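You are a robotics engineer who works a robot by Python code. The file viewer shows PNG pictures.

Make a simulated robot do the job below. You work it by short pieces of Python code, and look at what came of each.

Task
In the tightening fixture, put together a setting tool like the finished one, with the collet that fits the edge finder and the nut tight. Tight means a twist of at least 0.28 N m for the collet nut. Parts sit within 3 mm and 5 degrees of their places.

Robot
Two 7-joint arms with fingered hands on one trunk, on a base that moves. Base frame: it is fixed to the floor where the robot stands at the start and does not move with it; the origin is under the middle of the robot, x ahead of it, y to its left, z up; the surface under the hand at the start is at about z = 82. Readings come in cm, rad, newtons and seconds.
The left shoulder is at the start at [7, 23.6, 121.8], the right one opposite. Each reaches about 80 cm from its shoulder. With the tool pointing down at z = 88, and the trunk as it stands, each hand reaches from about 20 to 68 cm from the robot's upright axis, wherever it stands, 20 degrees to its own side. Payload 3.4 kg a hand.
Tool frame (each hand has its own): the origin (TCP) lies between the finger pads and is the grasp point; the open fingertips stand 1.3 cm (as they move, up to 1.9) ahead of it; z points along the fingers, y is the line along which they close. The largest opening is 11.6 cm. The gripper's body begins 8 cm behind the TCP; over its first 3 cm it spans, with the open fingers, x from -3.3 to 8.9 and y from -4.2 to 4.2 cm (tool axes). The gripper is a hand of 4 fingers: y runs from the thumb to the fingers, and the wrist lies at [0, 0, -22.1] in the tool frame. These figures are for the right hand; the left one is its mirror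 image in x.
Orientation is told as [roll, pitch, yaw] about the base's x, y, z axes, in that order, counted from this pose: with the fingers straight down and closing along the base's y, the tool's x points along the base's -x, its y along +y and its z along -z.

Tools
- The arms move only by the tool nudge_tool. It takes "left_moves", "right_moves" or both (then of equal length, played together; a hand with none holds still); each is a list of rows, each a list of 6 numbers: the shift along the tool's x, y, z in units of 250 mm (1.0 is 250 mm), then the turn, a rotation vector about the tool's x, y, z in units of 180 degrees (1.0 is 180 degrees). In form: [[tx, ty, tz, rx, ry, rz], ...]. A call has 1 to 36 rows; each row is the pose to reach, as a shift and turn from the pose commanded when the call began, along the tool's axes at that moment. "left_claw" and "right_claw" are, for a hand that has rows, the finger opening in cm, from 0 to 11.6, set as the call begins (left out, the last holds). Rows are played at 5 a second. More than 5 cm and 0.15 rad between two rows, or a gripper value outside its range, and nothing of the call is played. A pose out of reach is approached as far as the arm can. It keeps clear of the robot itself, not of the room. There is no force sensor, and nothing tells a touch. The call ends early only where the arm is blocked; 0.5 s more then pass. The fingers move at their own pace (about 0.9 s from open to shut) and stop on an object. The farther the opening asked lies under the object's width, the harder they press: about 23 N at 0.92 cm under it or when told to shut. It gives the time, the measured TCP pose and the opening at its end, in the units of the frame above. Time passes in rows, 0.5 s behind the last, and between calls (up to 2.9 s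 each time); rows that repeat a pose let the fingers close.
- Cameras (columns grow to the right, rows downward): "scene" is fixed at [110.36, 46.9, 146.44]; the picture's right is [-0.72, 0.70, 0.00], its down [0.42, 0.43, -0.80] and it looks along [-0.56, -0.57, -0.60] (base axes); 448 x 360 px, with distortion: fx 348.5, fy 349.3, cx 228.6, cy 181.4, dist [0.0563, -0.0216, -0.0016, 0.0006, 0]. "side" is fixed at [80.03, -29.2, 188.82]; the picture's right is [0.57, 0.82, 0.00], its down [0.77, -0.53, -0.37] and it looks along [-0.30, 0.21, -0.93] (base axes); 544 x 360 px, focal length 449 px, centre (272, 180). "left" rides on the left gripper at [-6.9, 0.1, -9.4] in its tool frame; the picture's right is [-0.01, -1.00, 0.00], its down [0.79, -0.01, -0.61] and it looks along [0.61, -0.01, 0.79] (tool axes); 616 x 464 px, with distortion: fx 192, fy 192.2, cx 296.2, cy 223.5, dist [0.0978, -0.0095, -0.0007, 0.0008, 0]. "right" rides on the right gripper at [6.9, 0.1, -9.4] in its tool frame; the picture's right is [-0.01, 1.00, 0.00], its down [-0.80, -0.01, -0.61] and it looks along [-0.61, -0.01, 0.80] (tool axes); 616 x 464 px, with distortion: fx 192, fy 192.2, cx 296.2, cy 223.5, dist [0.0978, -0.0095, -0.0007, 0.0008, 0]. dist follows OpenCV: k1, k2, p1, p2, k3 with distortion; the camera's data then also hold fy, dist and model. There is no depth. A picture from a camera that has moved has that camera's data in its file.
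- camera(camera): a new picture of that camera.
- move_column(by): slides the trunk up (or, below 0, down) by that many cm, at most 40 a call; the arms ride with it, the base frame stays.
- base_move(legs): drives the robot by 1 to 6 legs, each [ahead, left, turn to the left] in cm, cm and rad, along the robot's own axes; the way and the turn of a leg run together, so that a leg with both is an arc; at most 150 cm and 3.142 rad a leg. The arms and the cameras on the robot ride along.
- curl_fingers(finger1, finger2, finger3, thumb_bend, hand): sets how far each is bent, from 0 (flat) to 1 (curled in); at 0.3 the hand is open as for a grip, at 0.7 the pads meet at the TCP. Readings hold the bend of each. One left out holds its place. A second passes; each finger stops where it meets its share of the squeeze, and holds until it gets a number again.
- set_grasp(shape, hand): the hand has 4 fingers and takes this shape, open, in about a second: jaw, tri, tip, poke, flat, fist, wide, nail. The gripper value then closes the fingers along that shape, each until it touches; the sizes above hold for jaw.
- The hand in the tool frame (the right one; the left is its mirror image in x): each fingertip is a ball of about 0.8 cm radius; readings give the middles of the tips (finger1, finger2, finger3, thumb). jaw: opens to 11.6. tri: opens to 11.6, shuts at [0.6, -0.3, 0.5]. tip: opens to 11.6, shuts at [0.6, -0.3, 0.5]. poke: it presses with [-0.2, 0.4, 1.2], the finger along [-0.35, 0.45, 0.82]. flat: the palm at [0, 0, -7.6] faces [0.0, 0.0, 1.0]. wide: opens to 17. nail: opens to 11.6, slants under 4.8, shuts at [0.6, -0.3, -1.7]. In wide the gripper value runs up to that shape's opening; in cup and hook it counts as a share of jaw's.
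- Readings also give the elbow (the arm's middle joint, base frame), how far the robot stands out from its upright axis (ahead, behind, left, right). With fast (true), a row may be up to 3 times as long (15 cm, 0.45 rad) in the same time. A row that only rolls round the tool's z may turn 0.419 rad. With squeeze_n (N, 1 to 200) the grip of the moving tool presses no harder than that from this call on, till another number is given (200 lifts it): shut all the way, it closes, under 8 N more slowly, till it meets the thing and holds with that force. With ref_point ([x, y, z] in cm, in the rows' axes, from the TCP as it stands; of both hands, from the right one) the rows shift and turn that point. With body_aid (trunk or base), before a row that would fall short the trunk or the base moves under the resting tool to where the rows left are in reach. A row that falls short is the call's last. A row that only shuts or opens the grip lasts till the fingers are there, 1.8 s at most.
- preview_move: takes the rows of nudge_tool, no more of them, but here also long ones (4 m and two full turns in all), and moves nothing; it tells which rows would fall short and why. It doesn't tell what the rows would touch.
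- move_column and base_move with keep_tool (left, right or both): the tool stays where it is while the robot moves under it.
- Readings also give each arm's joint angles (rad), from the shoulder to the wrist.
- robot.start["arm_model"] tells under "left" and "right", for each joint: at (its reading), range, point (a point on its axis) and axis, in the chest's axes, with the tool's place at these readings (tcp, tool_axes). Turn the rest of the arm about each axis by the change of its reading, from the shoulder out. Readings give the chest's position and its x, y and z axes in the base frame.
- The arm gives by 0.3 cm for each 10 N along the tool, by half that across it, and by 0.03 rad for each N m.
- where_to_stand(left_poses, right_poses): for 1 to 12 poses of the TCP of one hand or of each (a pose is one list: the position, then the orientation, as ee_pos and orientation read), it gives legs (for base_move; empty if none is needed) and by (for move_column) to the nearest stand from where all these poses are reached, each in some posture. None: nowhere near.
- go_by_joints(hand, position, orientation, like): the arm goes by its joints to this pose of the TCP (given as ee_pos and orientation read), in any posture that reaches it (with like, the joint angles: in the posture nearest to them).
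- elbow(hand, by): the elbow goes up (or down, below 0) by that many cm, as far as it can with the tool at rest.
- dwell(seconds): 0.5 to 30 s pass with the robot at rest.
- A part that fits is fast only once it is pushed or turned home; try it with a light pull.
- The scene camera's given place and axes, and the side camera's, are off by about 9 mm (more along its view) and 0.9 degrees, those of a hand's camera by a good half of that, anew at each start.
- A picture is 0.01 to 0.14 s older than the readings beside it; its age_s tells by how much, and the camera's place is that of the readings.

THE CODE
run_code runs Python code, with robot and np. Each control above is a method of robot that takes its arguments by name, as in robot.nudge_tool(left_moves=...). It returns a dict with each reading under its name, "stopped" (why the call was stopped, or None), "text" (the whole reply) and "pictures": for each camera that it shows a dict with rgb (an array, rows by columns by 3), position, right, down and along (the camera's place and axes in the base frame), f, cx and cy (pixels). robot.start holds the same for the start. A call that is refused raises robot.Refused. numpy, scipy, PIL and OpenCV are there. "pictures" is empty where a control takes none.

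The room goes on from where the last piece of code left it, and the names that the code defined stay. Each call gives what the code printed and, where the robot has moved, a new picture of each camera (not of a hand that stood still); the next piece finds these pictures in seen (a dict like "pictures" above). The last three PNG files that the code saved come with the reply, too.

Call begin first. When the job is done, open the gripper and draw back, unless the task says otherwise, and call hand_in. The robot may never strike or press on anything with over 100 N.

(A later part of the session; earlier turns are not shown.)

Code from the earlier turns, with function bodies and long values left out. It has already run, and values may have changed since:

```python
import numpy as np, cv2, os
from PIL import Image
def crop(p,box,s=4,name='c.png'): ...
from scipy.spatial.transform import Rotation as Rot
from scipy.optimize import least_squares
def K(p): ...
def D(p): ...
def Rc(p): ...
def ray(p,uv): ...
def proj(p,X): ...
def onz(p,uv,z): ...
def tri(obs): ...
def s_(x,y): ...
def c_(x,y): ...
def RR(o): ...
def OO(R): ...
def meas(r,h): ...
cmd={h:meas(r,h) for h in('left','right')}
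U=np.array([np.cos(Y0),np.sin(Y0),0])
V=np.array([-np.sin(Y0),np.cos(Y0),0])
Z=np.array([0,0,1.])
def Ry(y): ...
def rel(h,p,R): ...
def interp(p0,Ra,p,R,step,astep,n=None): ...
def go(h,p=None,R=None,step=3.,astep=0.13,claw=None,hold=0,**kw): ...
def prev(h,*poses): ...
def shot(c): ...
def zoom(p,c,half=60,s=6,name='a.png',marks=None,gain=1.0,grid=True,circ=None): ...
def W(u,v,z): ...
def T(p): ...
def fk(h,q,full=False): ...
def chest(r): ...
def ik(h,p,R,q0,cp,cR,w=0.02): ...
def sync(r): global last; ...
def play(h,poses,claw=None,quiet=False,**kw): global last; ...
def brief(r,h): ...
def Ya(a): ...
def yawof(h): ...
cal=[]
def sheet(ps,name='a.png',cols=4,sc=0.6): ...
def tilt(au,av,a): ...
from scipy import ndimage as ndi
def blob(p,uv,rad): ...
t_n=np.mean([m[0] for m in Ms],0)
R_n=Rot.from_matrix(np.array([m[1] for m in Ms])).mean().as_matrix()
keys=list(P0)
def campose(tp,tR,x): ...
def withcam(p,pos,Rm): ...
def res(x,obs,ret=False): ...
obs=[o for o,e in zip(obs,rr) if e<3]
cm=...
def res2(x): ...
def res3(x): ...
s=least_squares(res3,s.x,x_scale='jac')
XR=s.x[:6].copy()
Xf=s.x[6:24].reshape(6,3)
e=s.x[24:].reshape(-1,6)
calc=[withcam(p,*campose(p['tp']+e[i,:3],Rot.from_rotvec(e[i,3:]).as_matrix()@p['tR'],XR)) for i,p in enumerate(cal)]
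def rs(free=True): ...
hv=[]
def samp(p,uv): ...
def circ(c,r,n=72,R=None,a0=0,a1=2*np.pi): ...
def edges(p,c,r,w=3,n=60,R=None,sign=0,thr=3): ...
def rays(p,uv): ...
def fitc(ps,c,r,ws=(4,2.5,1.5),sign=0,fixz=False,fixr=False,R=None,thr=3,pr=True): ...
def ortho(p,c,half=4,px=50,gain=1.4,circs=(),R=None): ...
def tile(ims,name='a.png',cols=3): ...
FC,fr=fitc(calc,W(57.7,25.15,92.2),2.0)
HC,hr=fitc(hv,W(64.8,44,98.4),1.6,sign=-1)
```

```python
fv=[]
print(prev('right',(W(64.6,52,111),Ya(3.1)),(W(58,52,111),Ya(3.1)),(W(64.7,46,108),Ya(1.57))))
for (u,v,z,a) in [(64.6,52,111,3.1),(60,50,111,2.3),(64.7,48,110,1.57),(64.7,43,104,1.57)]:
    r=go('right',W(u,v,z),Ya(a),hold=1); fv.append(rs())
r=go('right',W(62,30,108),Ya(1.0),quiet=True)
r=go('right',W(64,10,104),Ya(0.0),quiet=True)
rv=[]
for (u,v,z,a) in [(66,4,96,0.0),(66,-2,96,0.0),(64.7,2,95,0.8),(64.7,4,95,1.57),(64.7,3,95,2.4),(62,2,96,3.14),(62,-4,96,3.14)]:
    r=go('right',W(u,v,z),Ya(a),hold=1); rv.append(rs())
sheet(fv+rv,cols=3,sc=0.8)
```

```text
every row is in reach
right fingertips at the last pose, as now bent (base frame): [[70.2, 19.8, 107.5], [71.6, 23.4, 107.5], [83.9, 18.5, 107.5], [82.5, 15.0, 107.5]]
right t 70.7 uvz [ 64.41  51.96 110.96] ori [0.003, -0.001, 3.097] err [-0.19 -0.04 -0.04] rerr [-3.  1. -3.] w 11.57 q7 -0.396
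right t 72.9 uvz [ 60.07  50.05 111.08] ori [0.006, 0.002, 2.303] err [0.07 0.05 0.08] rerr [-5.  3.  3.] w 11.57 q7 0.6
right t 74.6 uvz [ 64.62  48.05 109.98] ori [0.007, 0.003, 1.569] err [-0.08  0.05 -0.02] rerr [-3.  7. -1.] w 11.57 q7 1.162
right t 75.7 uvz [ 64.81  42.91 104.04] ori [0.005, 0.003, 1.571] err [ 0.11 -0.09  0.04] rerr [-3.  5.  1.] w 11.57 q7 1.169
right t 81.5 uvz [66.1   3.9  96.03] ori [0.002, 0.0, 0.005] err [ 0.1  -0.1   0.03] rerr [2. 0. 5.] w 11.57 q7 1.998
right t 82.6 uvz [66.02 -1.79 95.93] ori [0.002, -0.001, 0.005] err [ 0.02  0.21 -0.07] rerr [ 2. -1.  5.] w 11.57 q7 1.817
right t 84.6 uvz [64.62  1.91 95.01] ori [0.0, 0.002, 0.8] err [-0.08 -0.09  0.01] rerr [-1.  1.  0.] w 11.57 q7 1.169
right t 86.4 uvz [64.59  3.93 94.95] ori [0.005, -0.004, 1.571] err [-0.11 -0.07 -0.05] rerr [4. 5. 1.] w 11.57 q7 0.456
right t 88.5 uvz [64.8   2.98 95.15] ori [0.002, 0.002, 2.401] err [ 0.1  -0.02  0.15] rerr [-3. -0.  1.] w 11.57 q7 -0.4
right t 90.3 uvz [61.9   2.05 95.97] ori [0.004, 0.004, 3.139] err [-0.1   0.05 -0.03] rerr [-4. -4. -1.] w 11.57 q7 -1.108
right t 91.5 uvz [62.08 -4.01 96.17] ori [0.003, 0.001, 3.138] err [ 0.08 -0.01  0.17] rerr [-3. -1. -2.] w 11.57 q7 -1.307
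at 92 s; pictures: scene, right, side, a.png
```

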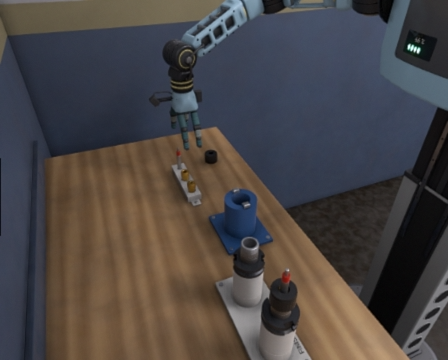

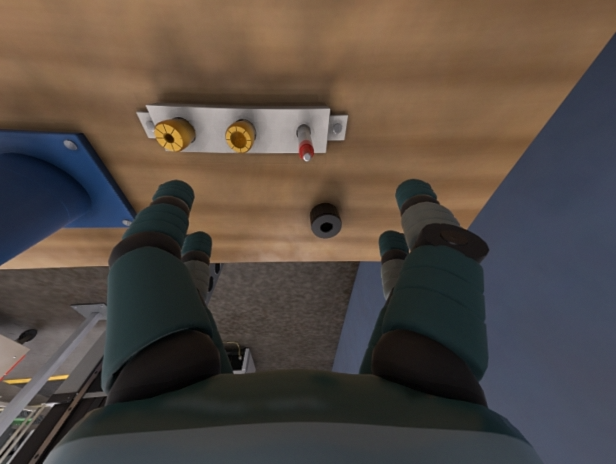

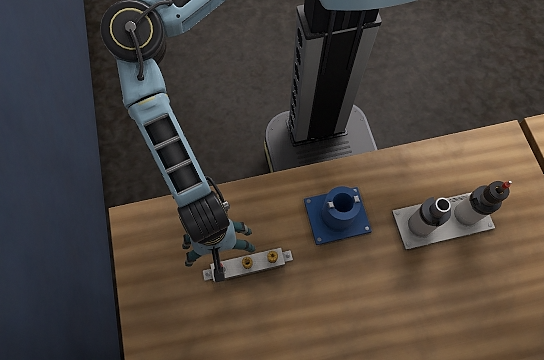

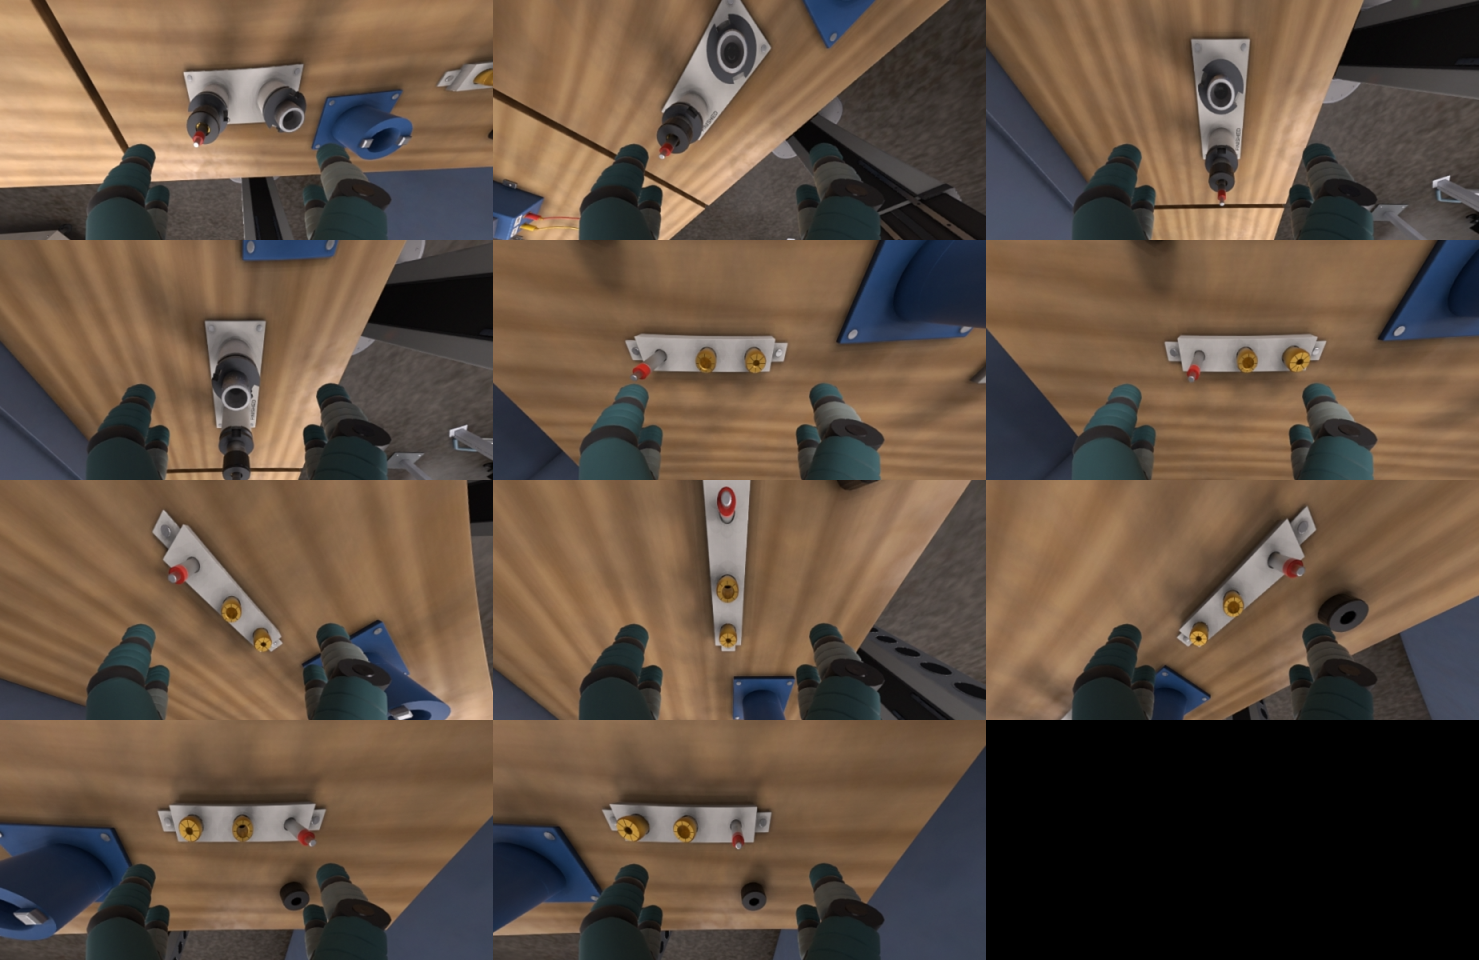

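```python
nv=[]
r=go('right',W(53,-8.3,96),Ya(3.14),quiet=True)
for (u,v,z,a) in [(52,-8.3,92,3.14),(52,-8.3,91,2.3),(52,-8.3,91,1.57),(52,-8.3,91,0.6),(53,-8.3,91,-0.3)]:
    r=go('right',W(u,v,z),Ya(a),hold=1,quiet=True); nv.append(rs())
r=go('right',W(53,-8.3,100),quiet=True)
print('nut');NC,nr=fitc(nv,W(53.1,-8.2,85.2),0.8,ws=(6,3,1.5),sign=1); fitc(nv,NC,2.05,ws=(3,1.5))
print('col1');C1,r1=fitc(rv,W(64.9,1.1,87),1.15,ws=(5,3,1.5)); fitc(rv,C1,0.6,ws=(2,1.5),sign=1)
print('col2');C2,r2=fitc(rv,W(64.9,7.1,87),0.3,ws=(6,3,1.5),sign=1)
tile([ortho(p,C1,2.5,65) for p in rv[:4]]+[ortho(p,C2,2.5,65) for p in rv[:4]]+[ortho(p,NC,2.5,65,gain=2) for p in nv[:4]],'a.png',4)
def vert(p,c,hw=3,hh=6,px=50,gain=1.4):
    d=c-p['position'];d[2]=0;d/=np.linalg.norm(d);e1=np.cross(d,Z)
    A,B=np.meshgrid((np.arange(int(2*hw*px))+.5)/px-hw,(np.arange(int(2*hh*px))+.5)/px-hh)
    X=c+A.ravel()[:,None]*e1-B.ravel()[:,None]*Z
    uv=proj(p,X).astype(np.float32)
    a=cv2.remap(np.asarray(p['rgb']).astype(np.uint8),uv[:,0].reshape(A.shape),uv[:,1].reshape(A.shape),cv2.INTER_CUBIC)
    a=(255*(a/255.)**(1/gain)).astype(np.uint8)
    for z in range(int(np.ceil(c[2]-hh)),int(c[2]+hh)+1):
        y=int((c[2]+hh-z)*px);cv2.line(a,(0,y),(10,y),(255,255,0),1);cv2.putText(a,str(z),(12,y+4),0,0.4,(255,255,0),1)
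    for k in range(-int(hw),int(hw)+1): cv2.line(a,(int((hw+k)*px),0),(int((hw+k)*px),10),(255,255,0),1)
    for y in range(0,a.shape[0],12): a[y:y+2,int(hw*px)]=(0,255,0)
    return a
tile([vert(p,W(64.9,-4.9,87.5),2,6,60) for p in [rv[0],rv[1],rv[5],calc[1],calc[17],calc[13]]],'b.png',6)
tile([vert(p,W(64.7,56.1,99),3.5,8,45,1.8) for p in [hv[2],fv[2],calc[0],calc[17],calc[11]]],'c.png',5)
```

```text
nut
uvz [53.01 -8.19 84.81] dia 1.74 mad 0.12 n 302
uvz [53.05 -8.2  84.74] dia 4.19 mad 0.24 n 302
col1
uvz [64.9   1.03 86.82] dia 1.80 mad 0.54 n 419
uvz [64.68  1.17 86.61] dia 1.35 mad 0.28 n 417
col2
uvz [64.68  7.17 86.67] dia 0.75 mad 0.30 n 422
at 103 s; pictures: scene, right, side, a.png, b.png, c.png
```

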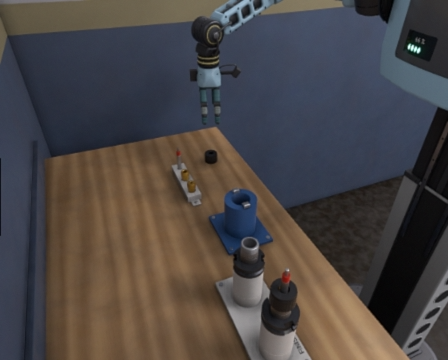

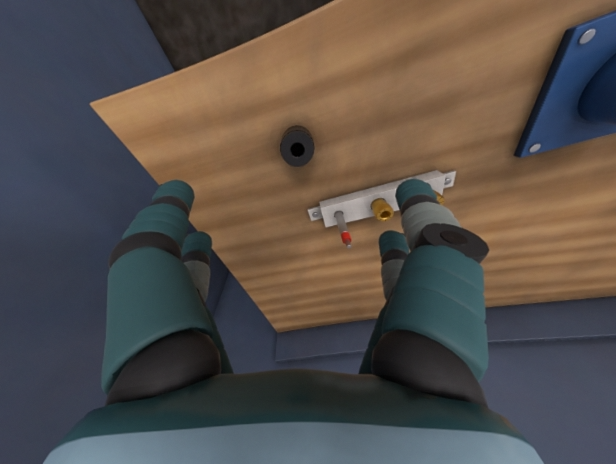

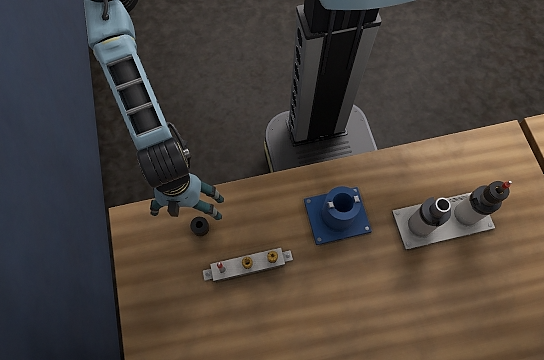

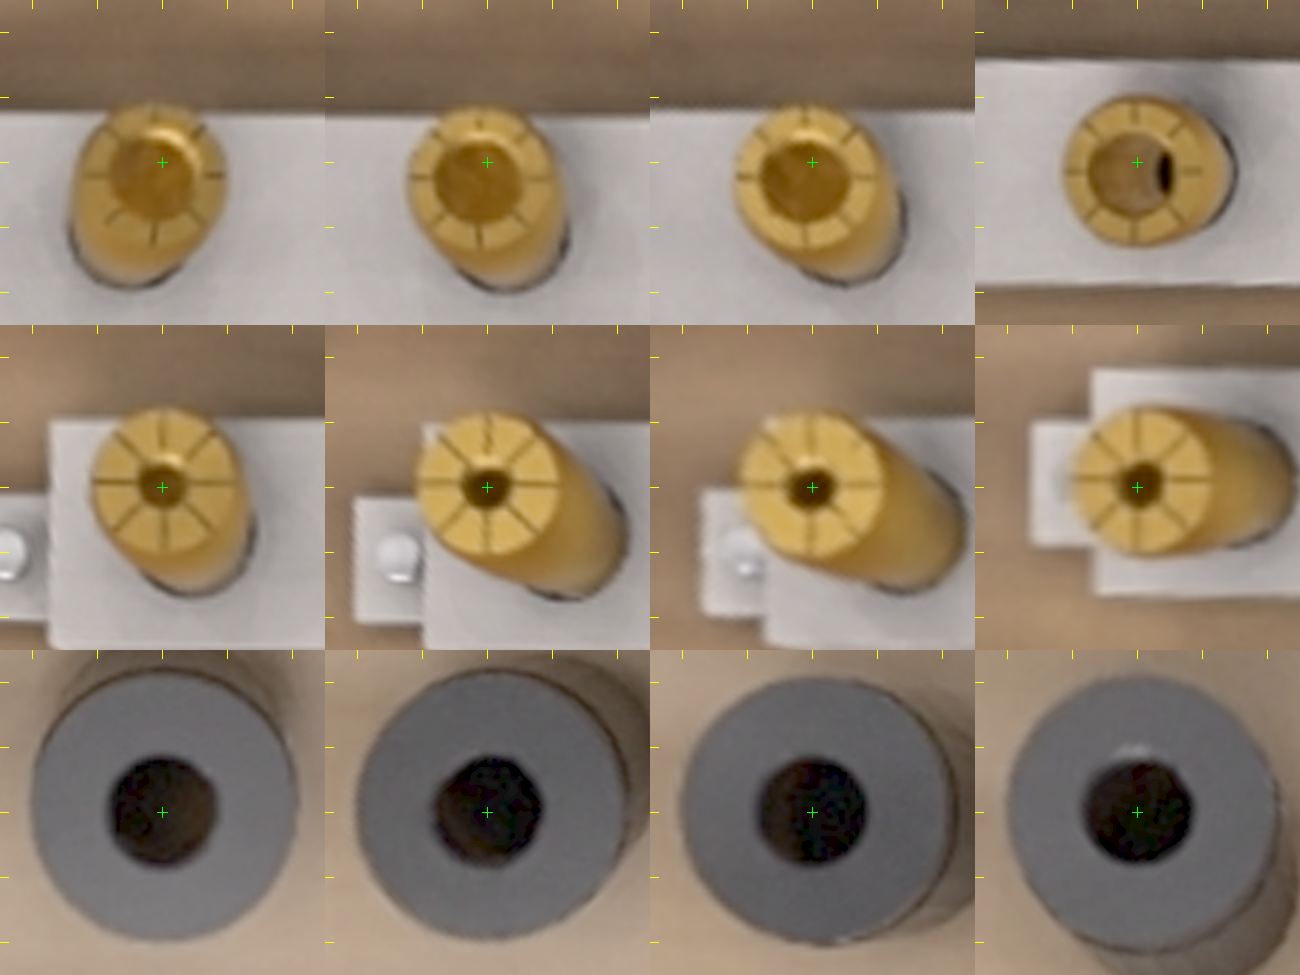

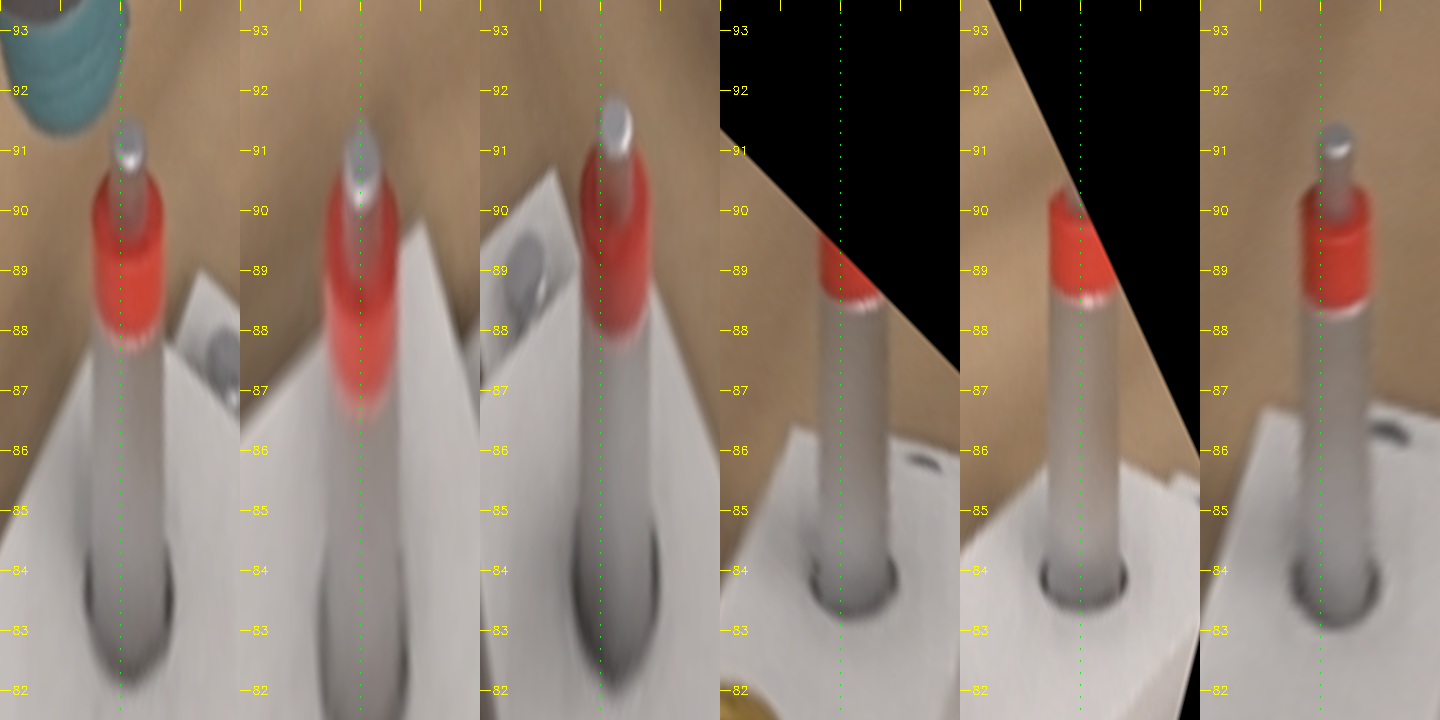

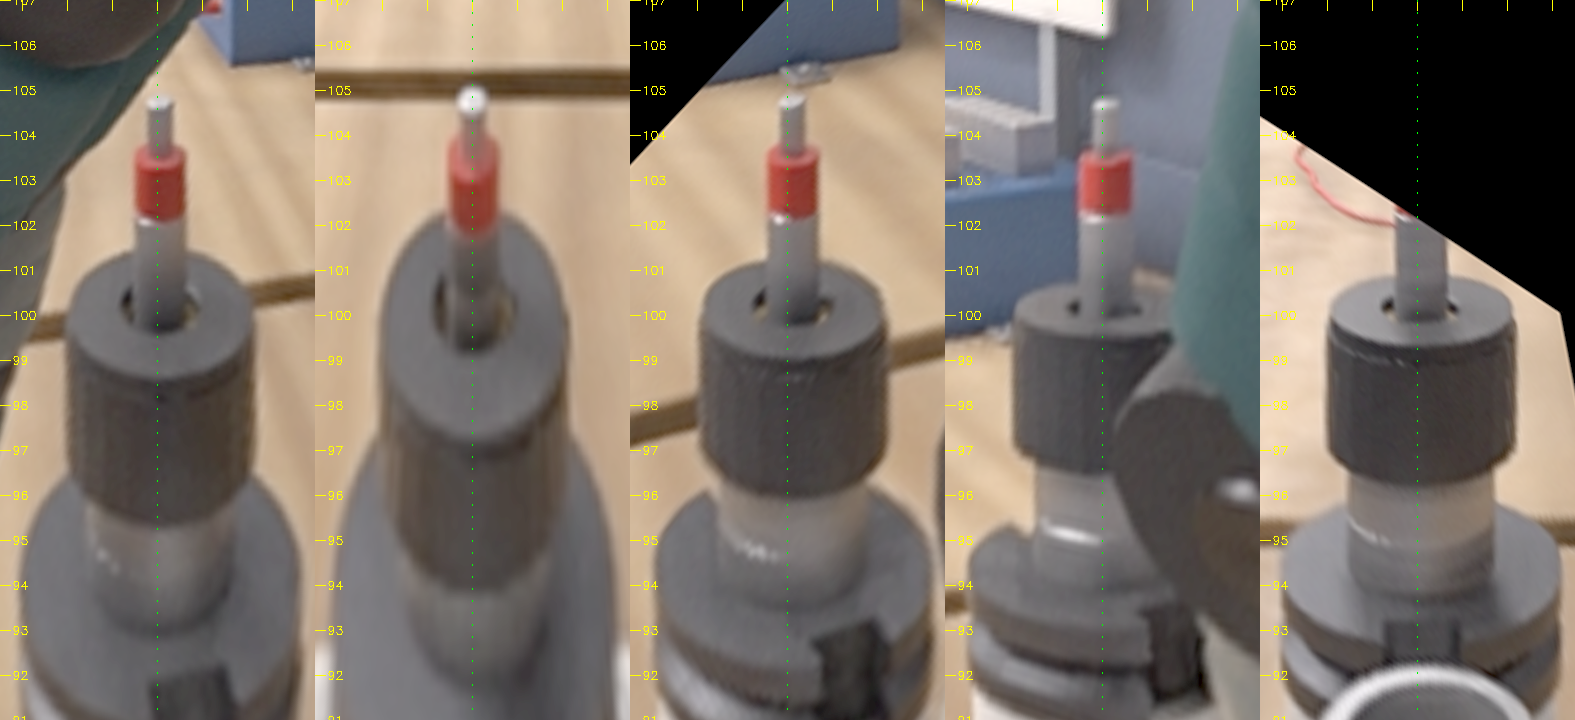

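```python
C1,r1=fitc(rv,W(64.7,1.15,86.65),0.66,ws=(2,1.5),sign=1)
r=go('right',W(52,5,104),Ya(0.3),quiet=True)
def claw(w,h='right',n=1,**kw):
    r=play(h,[cmd[h]]*n,claw=w,quiet=True,**kw); print('claw',w,'->',r[h+'_width'],r[h+'_fingertips'],r[h+'_bend']); return r
hs=[]
for shp,ws in [('jaw',(4.2,2.0)),('tri',(4.2,2.3,1.0)),('tip',(4.2,2.3,1.0))]:
    r=robot.set_grasp(shape=shp,hand='right'); last=r; print(shp,r['right_fingertips'])
    for w in ws: claw(w); hs.append(rs())
r=robot.set_grasp(shape='jaw',hand='right'); last=r
tile([np.asarray(p['rgb']).astype(np.uint8)[100:400,130:480] for p in hs],'a.png',4)
```

```text
uvz [64.66  1.18 86.64] dia 1.37 mad 0.31 n 420
jaw [[1.81, 6.59, 0.47], [-1.84, 6.69, 0.54], [-1.87, -6.63, 0.54], [1.85, -6.72, 0.55]]
claw 4.2 -> 4.12 [[1.94, 2.88, 0.49], [-1.97, 2.84, 0.48], [-1.93, -2.97, 0.52], [1.91, -2.88, 0.42]] [0.56, 0.56, 0.56, 0.56]
claw 2.0 -> 1.87 [[1.89, 1.78, 0.53], [-1.91, 1.7, 0.46], [-1.92, -1.67, 0.52], [1.87, -1.88, 0.51]] [0.64, 0.64, 0.64, 0.63]
tri [[1.95, 6.46, 0.46], [-1.83, 6.38, 0.49], [-1.94, -6.36, 0.51], [1.96, -6.54, 0.48]]
claw 4.2 -> 4.16 [[1.98, 2.88, 0.34], [-1.82, 2.89, 0.45], [-1.89, -2.84, 0.36], [1.91, -2.91, 0.48]] [0.56, 0.56, 0.56, 0.56]
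claw 2.3 -> 2.22 [[1.91, 1.94, 0.41], [-1.84, 1.81, 0.34], [-1.93, -1.89, 0.4], [1.92, -1.9, 0.48]] [0.63, 0.63, 0.63, 0.62]
claw 1.0 -> 1.07 [[1.94, 1.2, 0.38], [-1.87, 1.24, 0.36], [-1.9, -1.22, 0.42], [1.85, -1.18, 0.42]] [0.68, 0.67, 0.68, 0.66]
tip [[1.97, 6.4, 0.69], [-1.9, 6.38, 0.55], [-1.92, -6.41, 0.54], [1.9, -6.59, 0.42]]
claw 4.2 -> 4.17 [[1.9, 2.97, 0.57], [-1.93, 2.85, 0.61], [-1.9, -2.92, 0.53], [1.96, -2.87, 0.52]] [0.55, 0.56, 0.55, 0.55]
claw 2.3 -> 2.2 [[1.88, 1.87, 0.54], [-1.89, 1.87, 0.44], [-1.87, -1.88, 0.5], [1.83, -1.98, 0.59]] [0.62, 0.63, 0.62, 0.63]
claw 1.0 -> 1.04 [[1.83, 1.12, 0.39], [-1.82, 1.1, 0.37], [-1.86, -1.11, 0.42], [1.88, -1.24, 0.37]] [0.68, 0.68, 0.68, 0.66]
at 120 s; pictures: scene, right, side, a.png
```

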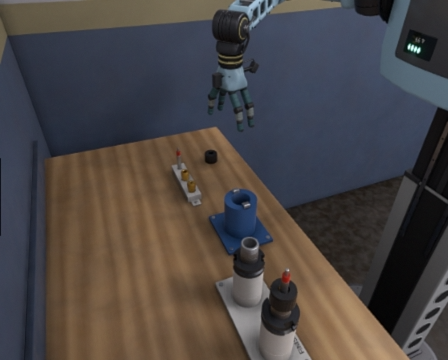

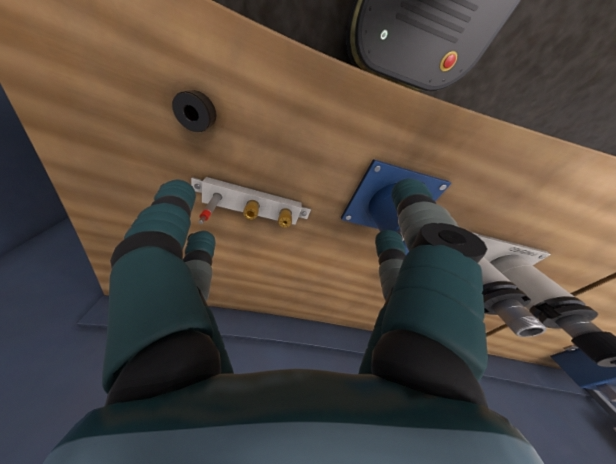

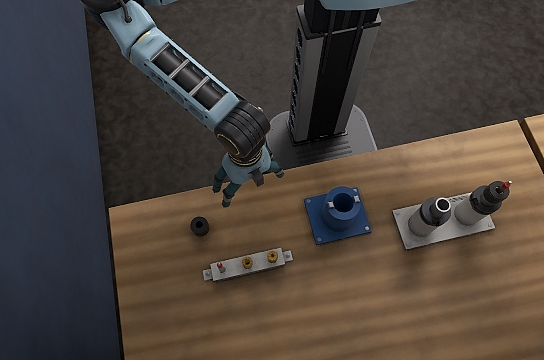

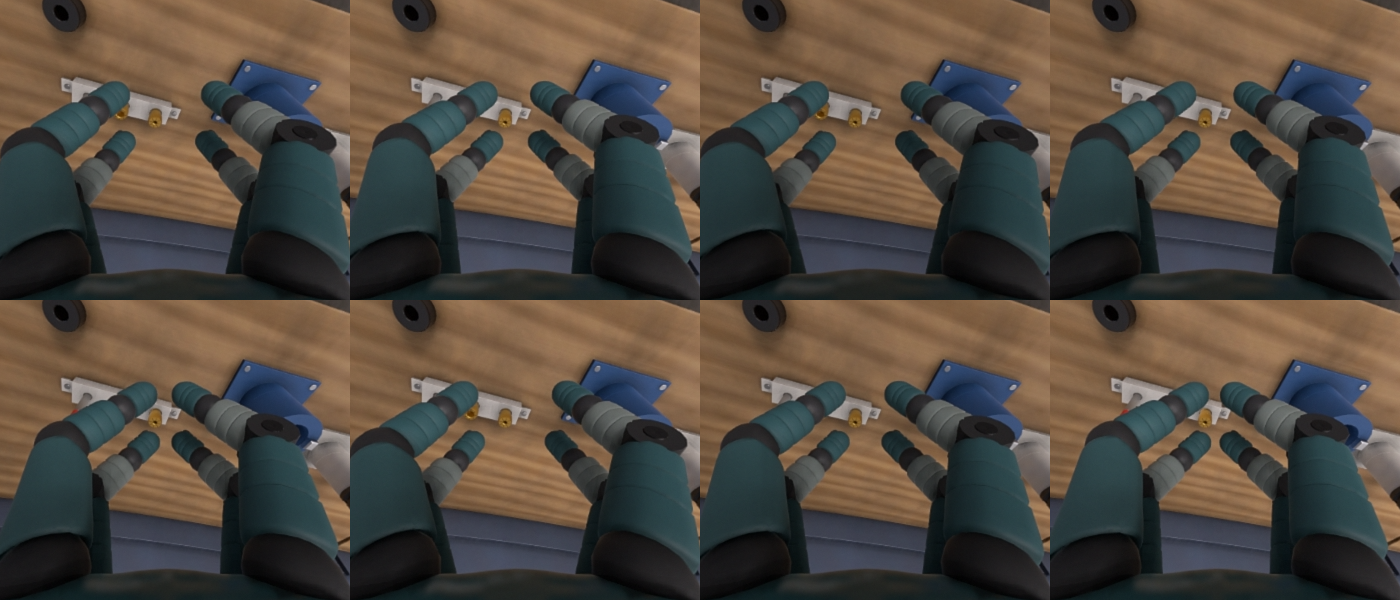

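```python
HC=W(64.73,44.12,98.55); FC=W(57.73,25.15,92.45)
AH=np.pi-0.435
r=go('right',W(58,20,110),Ya(1.5),claw=5.0,quiet=True)
r=go('right',HC+Z*10,Ya(AH),quiet=True)
r=go('right',HC+Z*3,step=1.5,hold=2); p1=rs()
c,_=fitc([p1],HC,1.585,sign=-1,fixz=True)
r=go('right',HC+Z*1.0,step=1,hold=2); p2=rs()
c,_=fitc([p2],HC,1.585,sign=-1,fixz=True)
def toolR(p): return (p['tR'][:,1],-p['tR'][:,0])
tile([ortho(p,HC-Z*4.05,4,70,gain=2,circs=(3.15,),R=toolR(p)) for p in (p1,p2)],'a.png',2)
```

```text
right t 127.7 uvz [ 64.85  44.16 101.51] ori [-0.003, 0.001, 2.704] err [ 0.12  0.04 -0.04] rerr [ 2. -2. -3.] w 4.97 q7 0.01
uvz [64.79 44.06 98.55] dia 3.15 mad 0.10 n 62
right t 128.7 uvz [64.67 44.21 99.48] ori [-0.001, 0.001, 2.704] err [-0.06  0.09 -0.07] rerr [ 0. -1. -3.] w 4.97 q7 -0.002
uvz [64.78 44.06 98.55] dia 3.13 mad 0.11 n 62
at 129 s; pictures: scene, right, side, a.png
```

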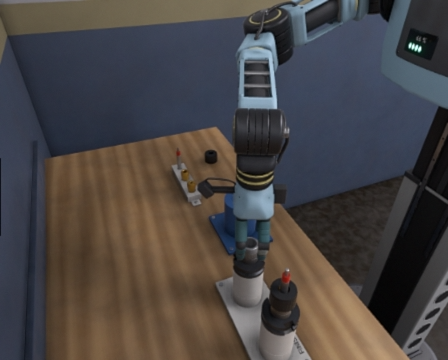

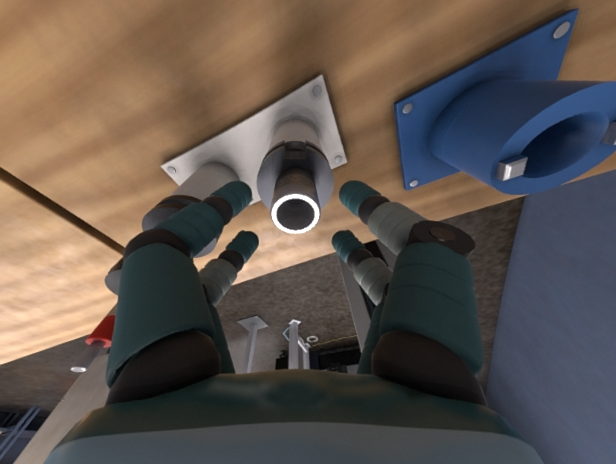

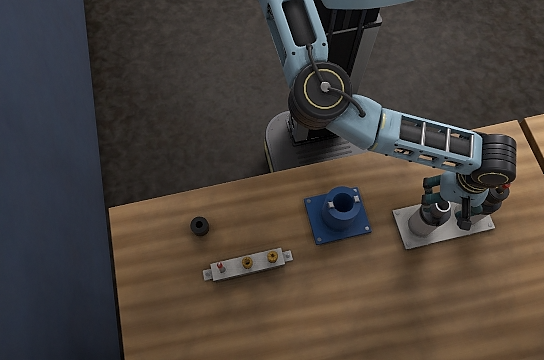

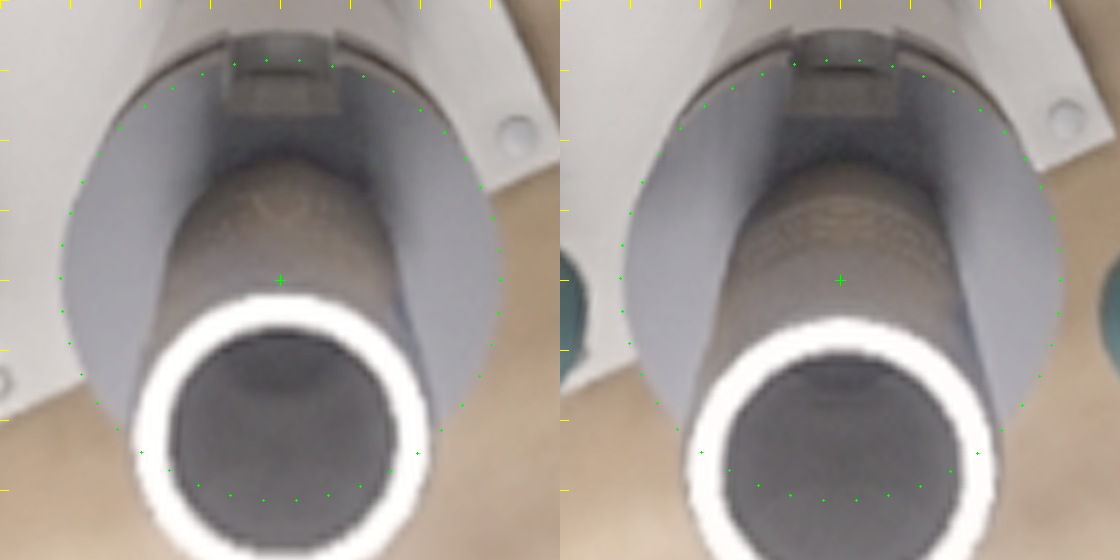

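```python
HC=W(64.75,44.09,98.55)
r=go('right',HC-Z*1.3,step=0.8,hold=1); p0=rs()
r=claw(0,n=4,squeeze_n=200); brief(r,'right'); p1=rs(False)
r=go('right',HC+Z*0.2,step=0.5,hold=2); p2=rs(False); print(r['right_fingertips'])
def intool(p,X): return p['tR'].T@(X-p['tp'])
for p,dz in ((p0,0),(p1,0),(p2,1.5)):
    c,rr=fitc([p],HC+Z*dz,1.57,sign=-1,fixr=True); print('in tool',intool(p,c))
tile([zoom(p,(296,210),70,3,None,gain=1.5) for p in (p0,p1,p2)],'a.png')
```

```text
right t 129.8 uvz [64.71 44.13 97.32] ori [-0.003, 0.001, 2.704] err [-0.04  0.04  0.07] rerr [ 2. -2. -3.] w 4.97 q7 -0.019
claw 0 -> 0.79 [[1.94, 1.31, 0.54], [-1.89, 0.31, 0.08], [-1.92, -0.28, 0.15], [2.01, -0.99, 0.37]] [0.67, 0.73, 0.73, 0.67]
right t 132.4 uvz [64.64 44.33 97.24] ori [-0.001, 0.003, 2.705] err [-0.11  0.24 -0.01] rerr [-0. -3. -2.] w 0.79 q7 -0.017
right t 133.6 uvz [64.85 44.19 98.28] ori [-0.001, -0.004, 2.706] err [ 0.1   0.1  -0.47] rerr [ 3.  3. -1.] w 0.54 q7 -0.01
[[1.94, 1.09, 0.32], [-1.96, 0.2, 0.07], [-1.88, -0.36, 0.21], [2.16, -0.49, 0.18]]
uvz [64.84 44.07 98.55] dia 3.14 mad 0.11 n 62
in tool [ 0.1  -0.   -1.28]
uvz [64.83 44.07 98.59] dia 3.14 mad 0.12 n 62
in tool [ 0.24  0.03 -1.41]
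uvz [64.58 44.35 99.5 ] dia 3.14 mad 0.46 n 34
in tool [-0.31 -0.05 -1.2 ]
at 134 s; pictures: scene, right, side, a.png
```

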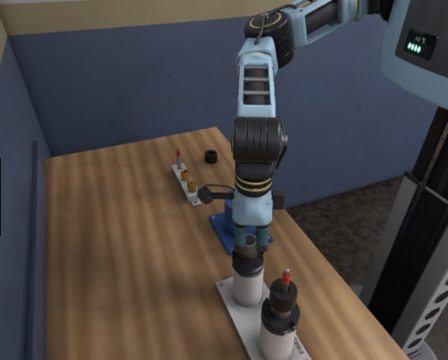

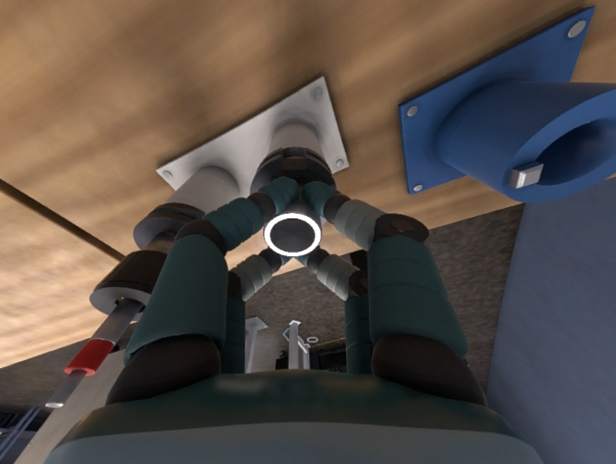

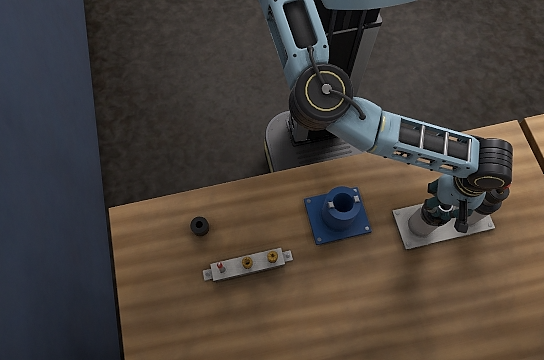

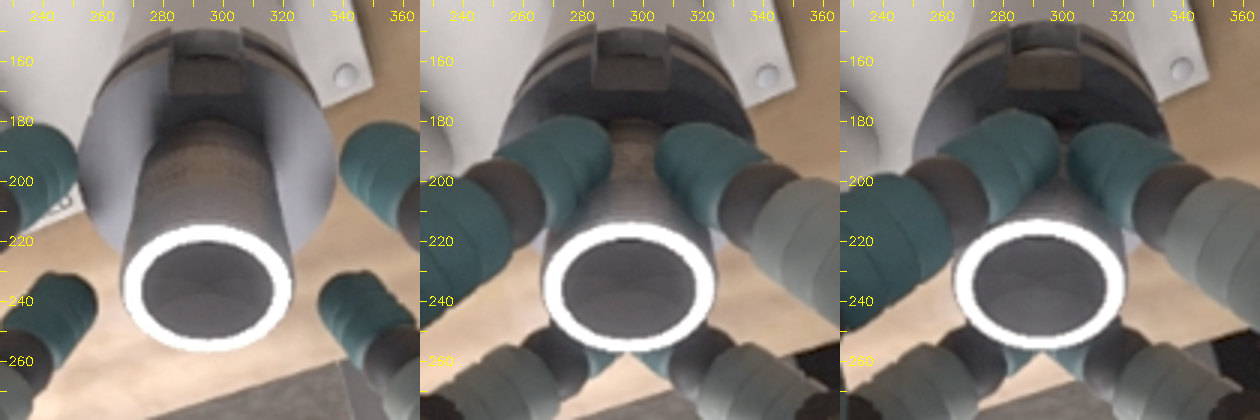

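```python
r=go('right',HC-Z*1.3,step=0.4,hold=2)
r=claw(7.5,n=3); brief(r,'right')
p0=rs(); c,rr=fitc([p0],HC,1.57,sign=-1,fixr=True)
r=go('right',W(64.75,44.09,94.1),step=0.8,hold=2); p1=rs()
c,rr=fitc([p1],HC,1.57,sign=-1,fixr=True);print(intool(p1,c))
tile([vert(p,W(64.75,44.09,94),4,5,50,1.8) for p in [calc[1],calc[17],calc[11],calc[15]]],'a.png',4)
zoom(p1,(296,230),(120,90),5,'b.png',gain=1.5)
```

```text
right t 135.0 uvz [64.53 44.13 97.3 ] ori [-0.001, -0.004, 2.706] err [-0.22  0.04  0.05] rerr [ 3.  3. -1.] w 0.54 q7 -0.021
claw 7.5 -> 7.49 [[1.91, 4.65, 0.52], [-1.94, 4.6, 0.5], [-1.93, -4.55, 0.47], [1.93, -4.62, 0.28]] [0.44, 0.44, 0.44, 0.44]
right t 136.3 uvz [64.73 44.1  97.14] ori [-0.002, -0.002, 2.706] err [-0.02  0.01 -0.11] rerr [ 3.  1. -1.] w 7.49 q7 -0.019
uvz [64.85 44.04 98.51] dia 3.14 mad 0.12 n 62
right t 137.6 uvz [64.89 44.09 94.21] ori [0.001, -0.004, 2.708] err [0.14 0.   0.11] rerr [1. 4. 1.] w 7.48 q7 -0.058
uvz [64.78 44.17 98.47] dia 3.14 mad 0.14 n 56
[-0.06 -0.06 -4.31]
at 138 s; pictures: scene, right, side, a.png, b.png
```

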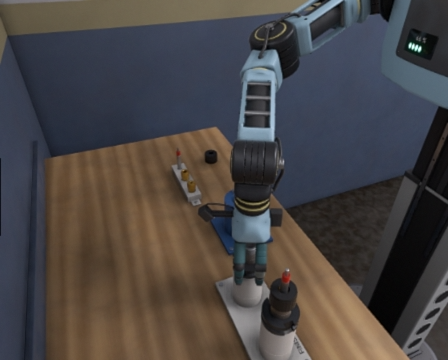

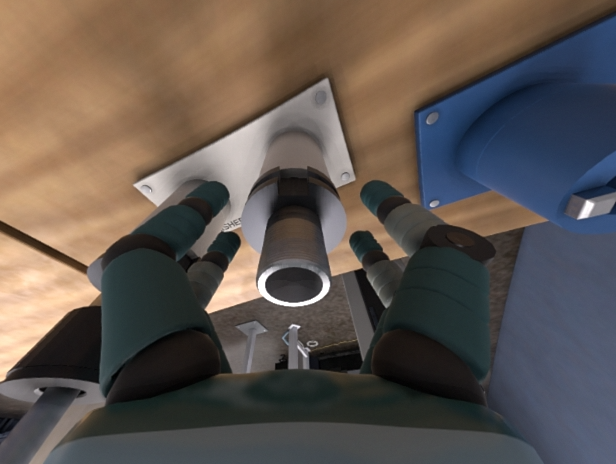

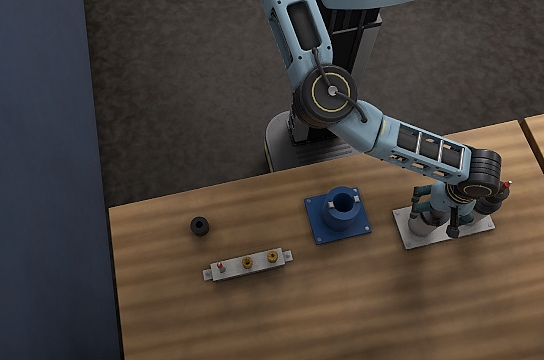

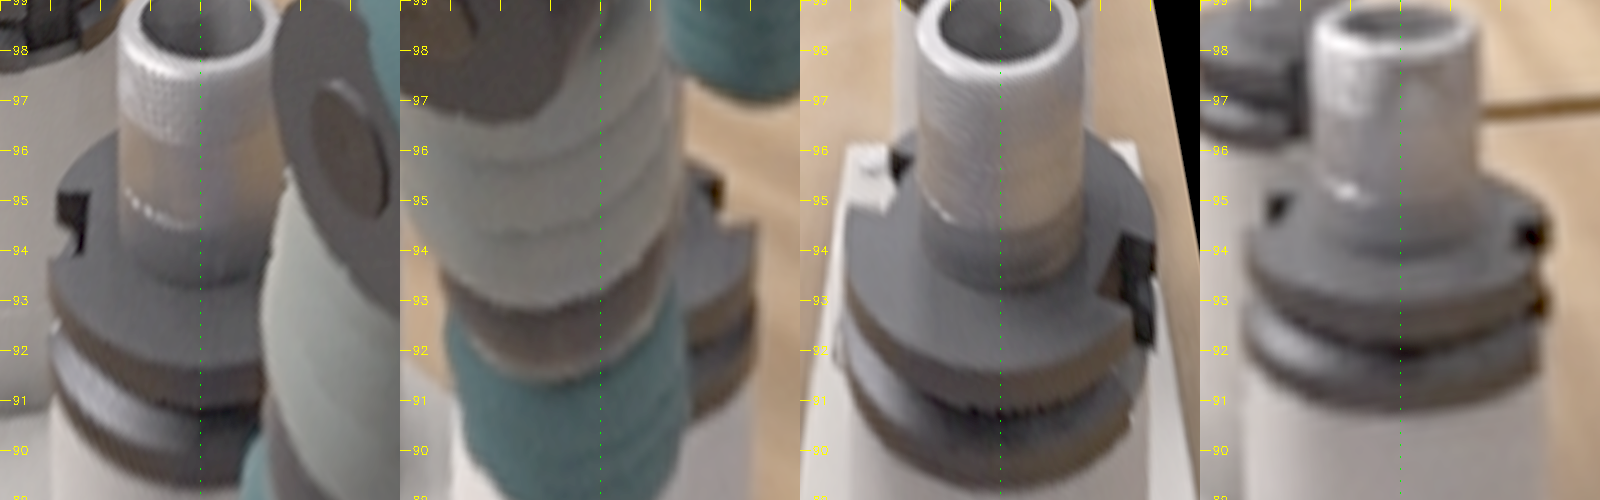

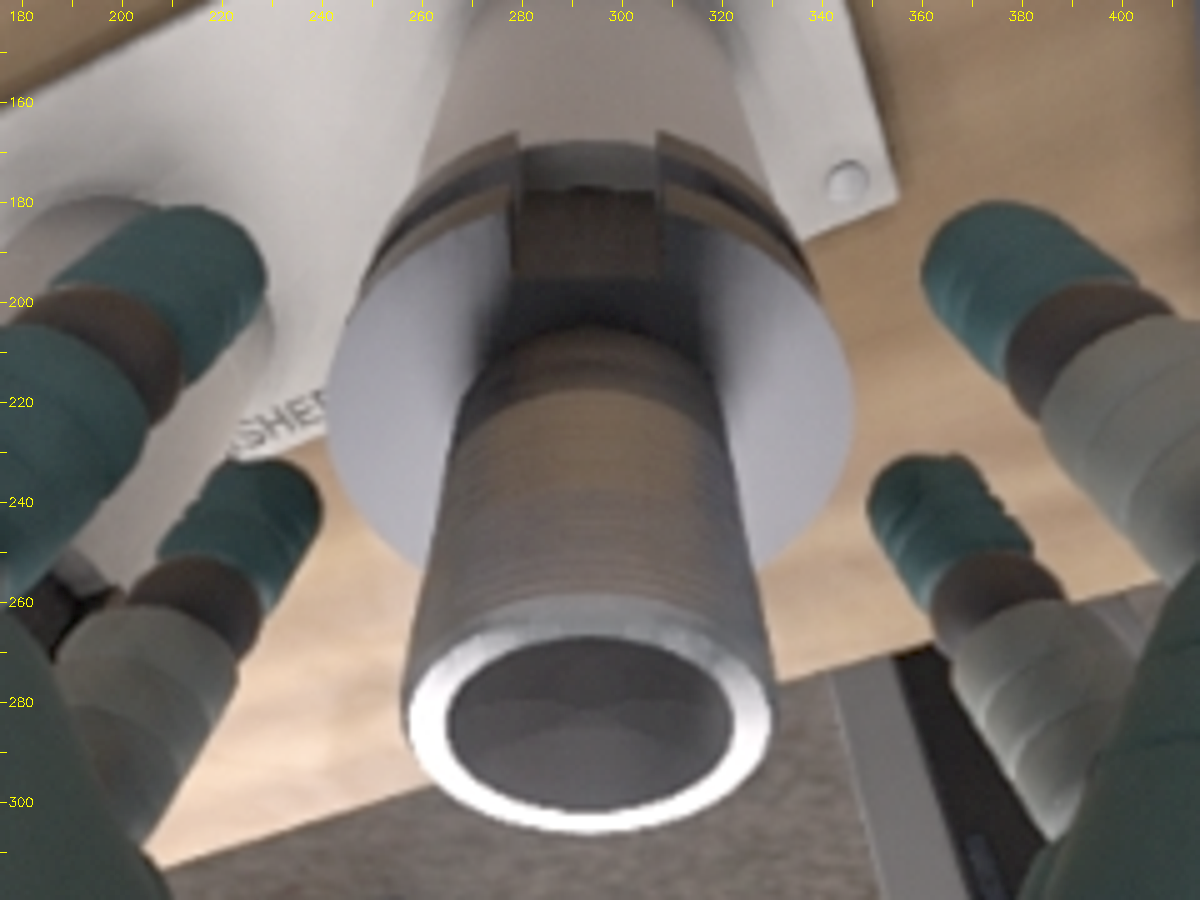

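```python
r=go('right',W(64.75,44.11,93.95),step=0.8)
r=claw(0,n=4); brief(r,'right'); p1=rs(False)
r=go('right',cmd['right'][0]+Z*2,step=0.5,hold=2); p2=rs(False); print(r['right_fingertips'])
for p,dz in ((p1,0),(p2,1.6)):
    c,rr=fitc([p],HC+Z*dz,1.57,sign=-1,fixr=True,ws=(6,3,1.5)); print('in tool',intool(p,c))
tile([zoom(p,(296,230),(85,90),4,None,gain=1.5) for p in (p1,p2)],'a.png',2)
```

```text
right t 138.1 uvz [64.75 44.21 94.03] ori [0.001, -0.004, 2.708] err [0.   0.1  0.08] rerr [1. 4. 1.] w 7.48 q7 -0.059
claw 0 -> 4.62 [[1.94, 3.13, 0.35], [-1.9, 3.08, 0.42], [-1.86, -3.01, 0.46], [1.81, -3.02, 0.43]] [0.54, 0.54, 0.55, 0.54]
right t 140.3 uvz [64.74 44.21 93.89] ori [0.004, 0.0, 2.71] err [-0.01  0.1  -0.06] rerr [-4.  2.  3.] w 4.62 q7 -0.063
right t 141.9 uvz [64.81 44.03 96.01] ori [0.003, -0.002, 2.704] err [ 0.06 -0.08  0.06] rerr [-2.  3. -3.] w 4.6 q7 -0.033
[[1.88, 3.06, 0.46], [-1.9, 3.08, 0.42], [-1.86, -3.01, 0.46], [1.81, -3.02, 0.43]]
uvz [64.71 44.08 98.47] dia 3.14 mad 0.12 n 51
in tool [-0.02  0.06 -4.54]
uvz [ 65.27  43.78 100.74] dia 3.14 mad 0.36 n 57
in tool [ 0.47  0.06 -4.76]
at 142 s; pictures: scene, right, side, a.png
```

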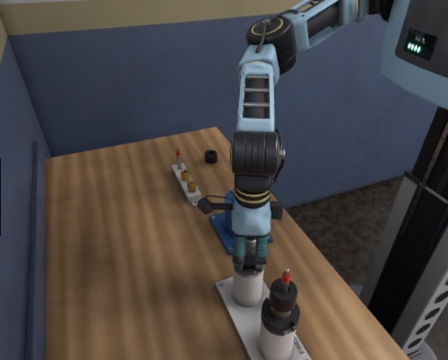

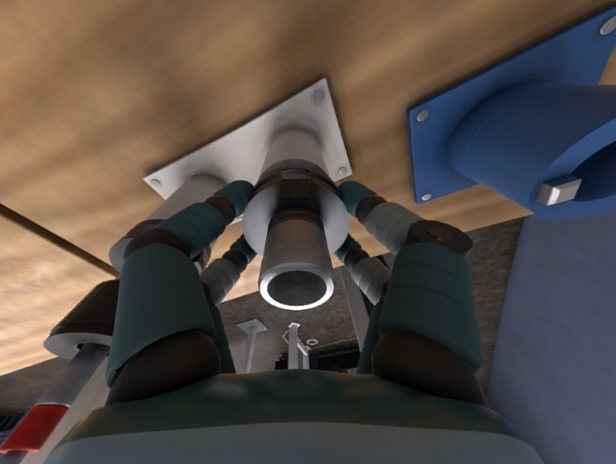

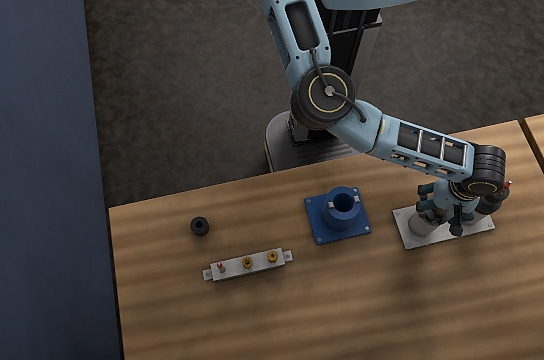

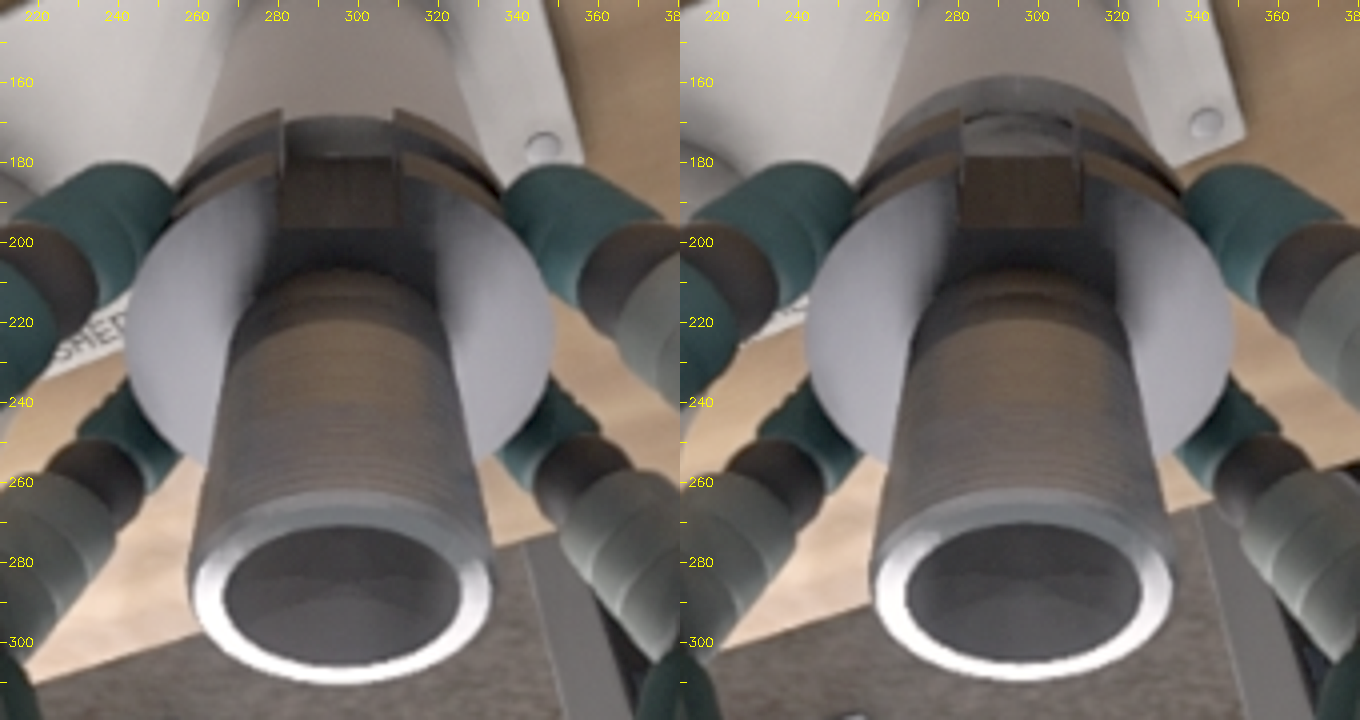

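```python
r=go('right',W(64.75,44.11,106.5),step=1.0,hold=1); p2=rs(False); print(r['right_fingertips'])
sc=shot('scene'); zoom(sc,(255,225),(70,90),5,'a.png',gain=1.3)
```

```text
right t 144.8 uvz [ 64.91  44.18 106.52] ori [0.003, -0.002, 2.704] err [0.16 0.07 0.02] rerr [-2.  3. -3.] w 4.62 q7 0.031
[[1.88, 3.06, 0.46], [-1.89, 3.11, 0.49], [-1.86, -3.01, 0.46], [1.81, -3.02, 0.43]]
at 145 s; pictures: scene, right, side, a.png
```

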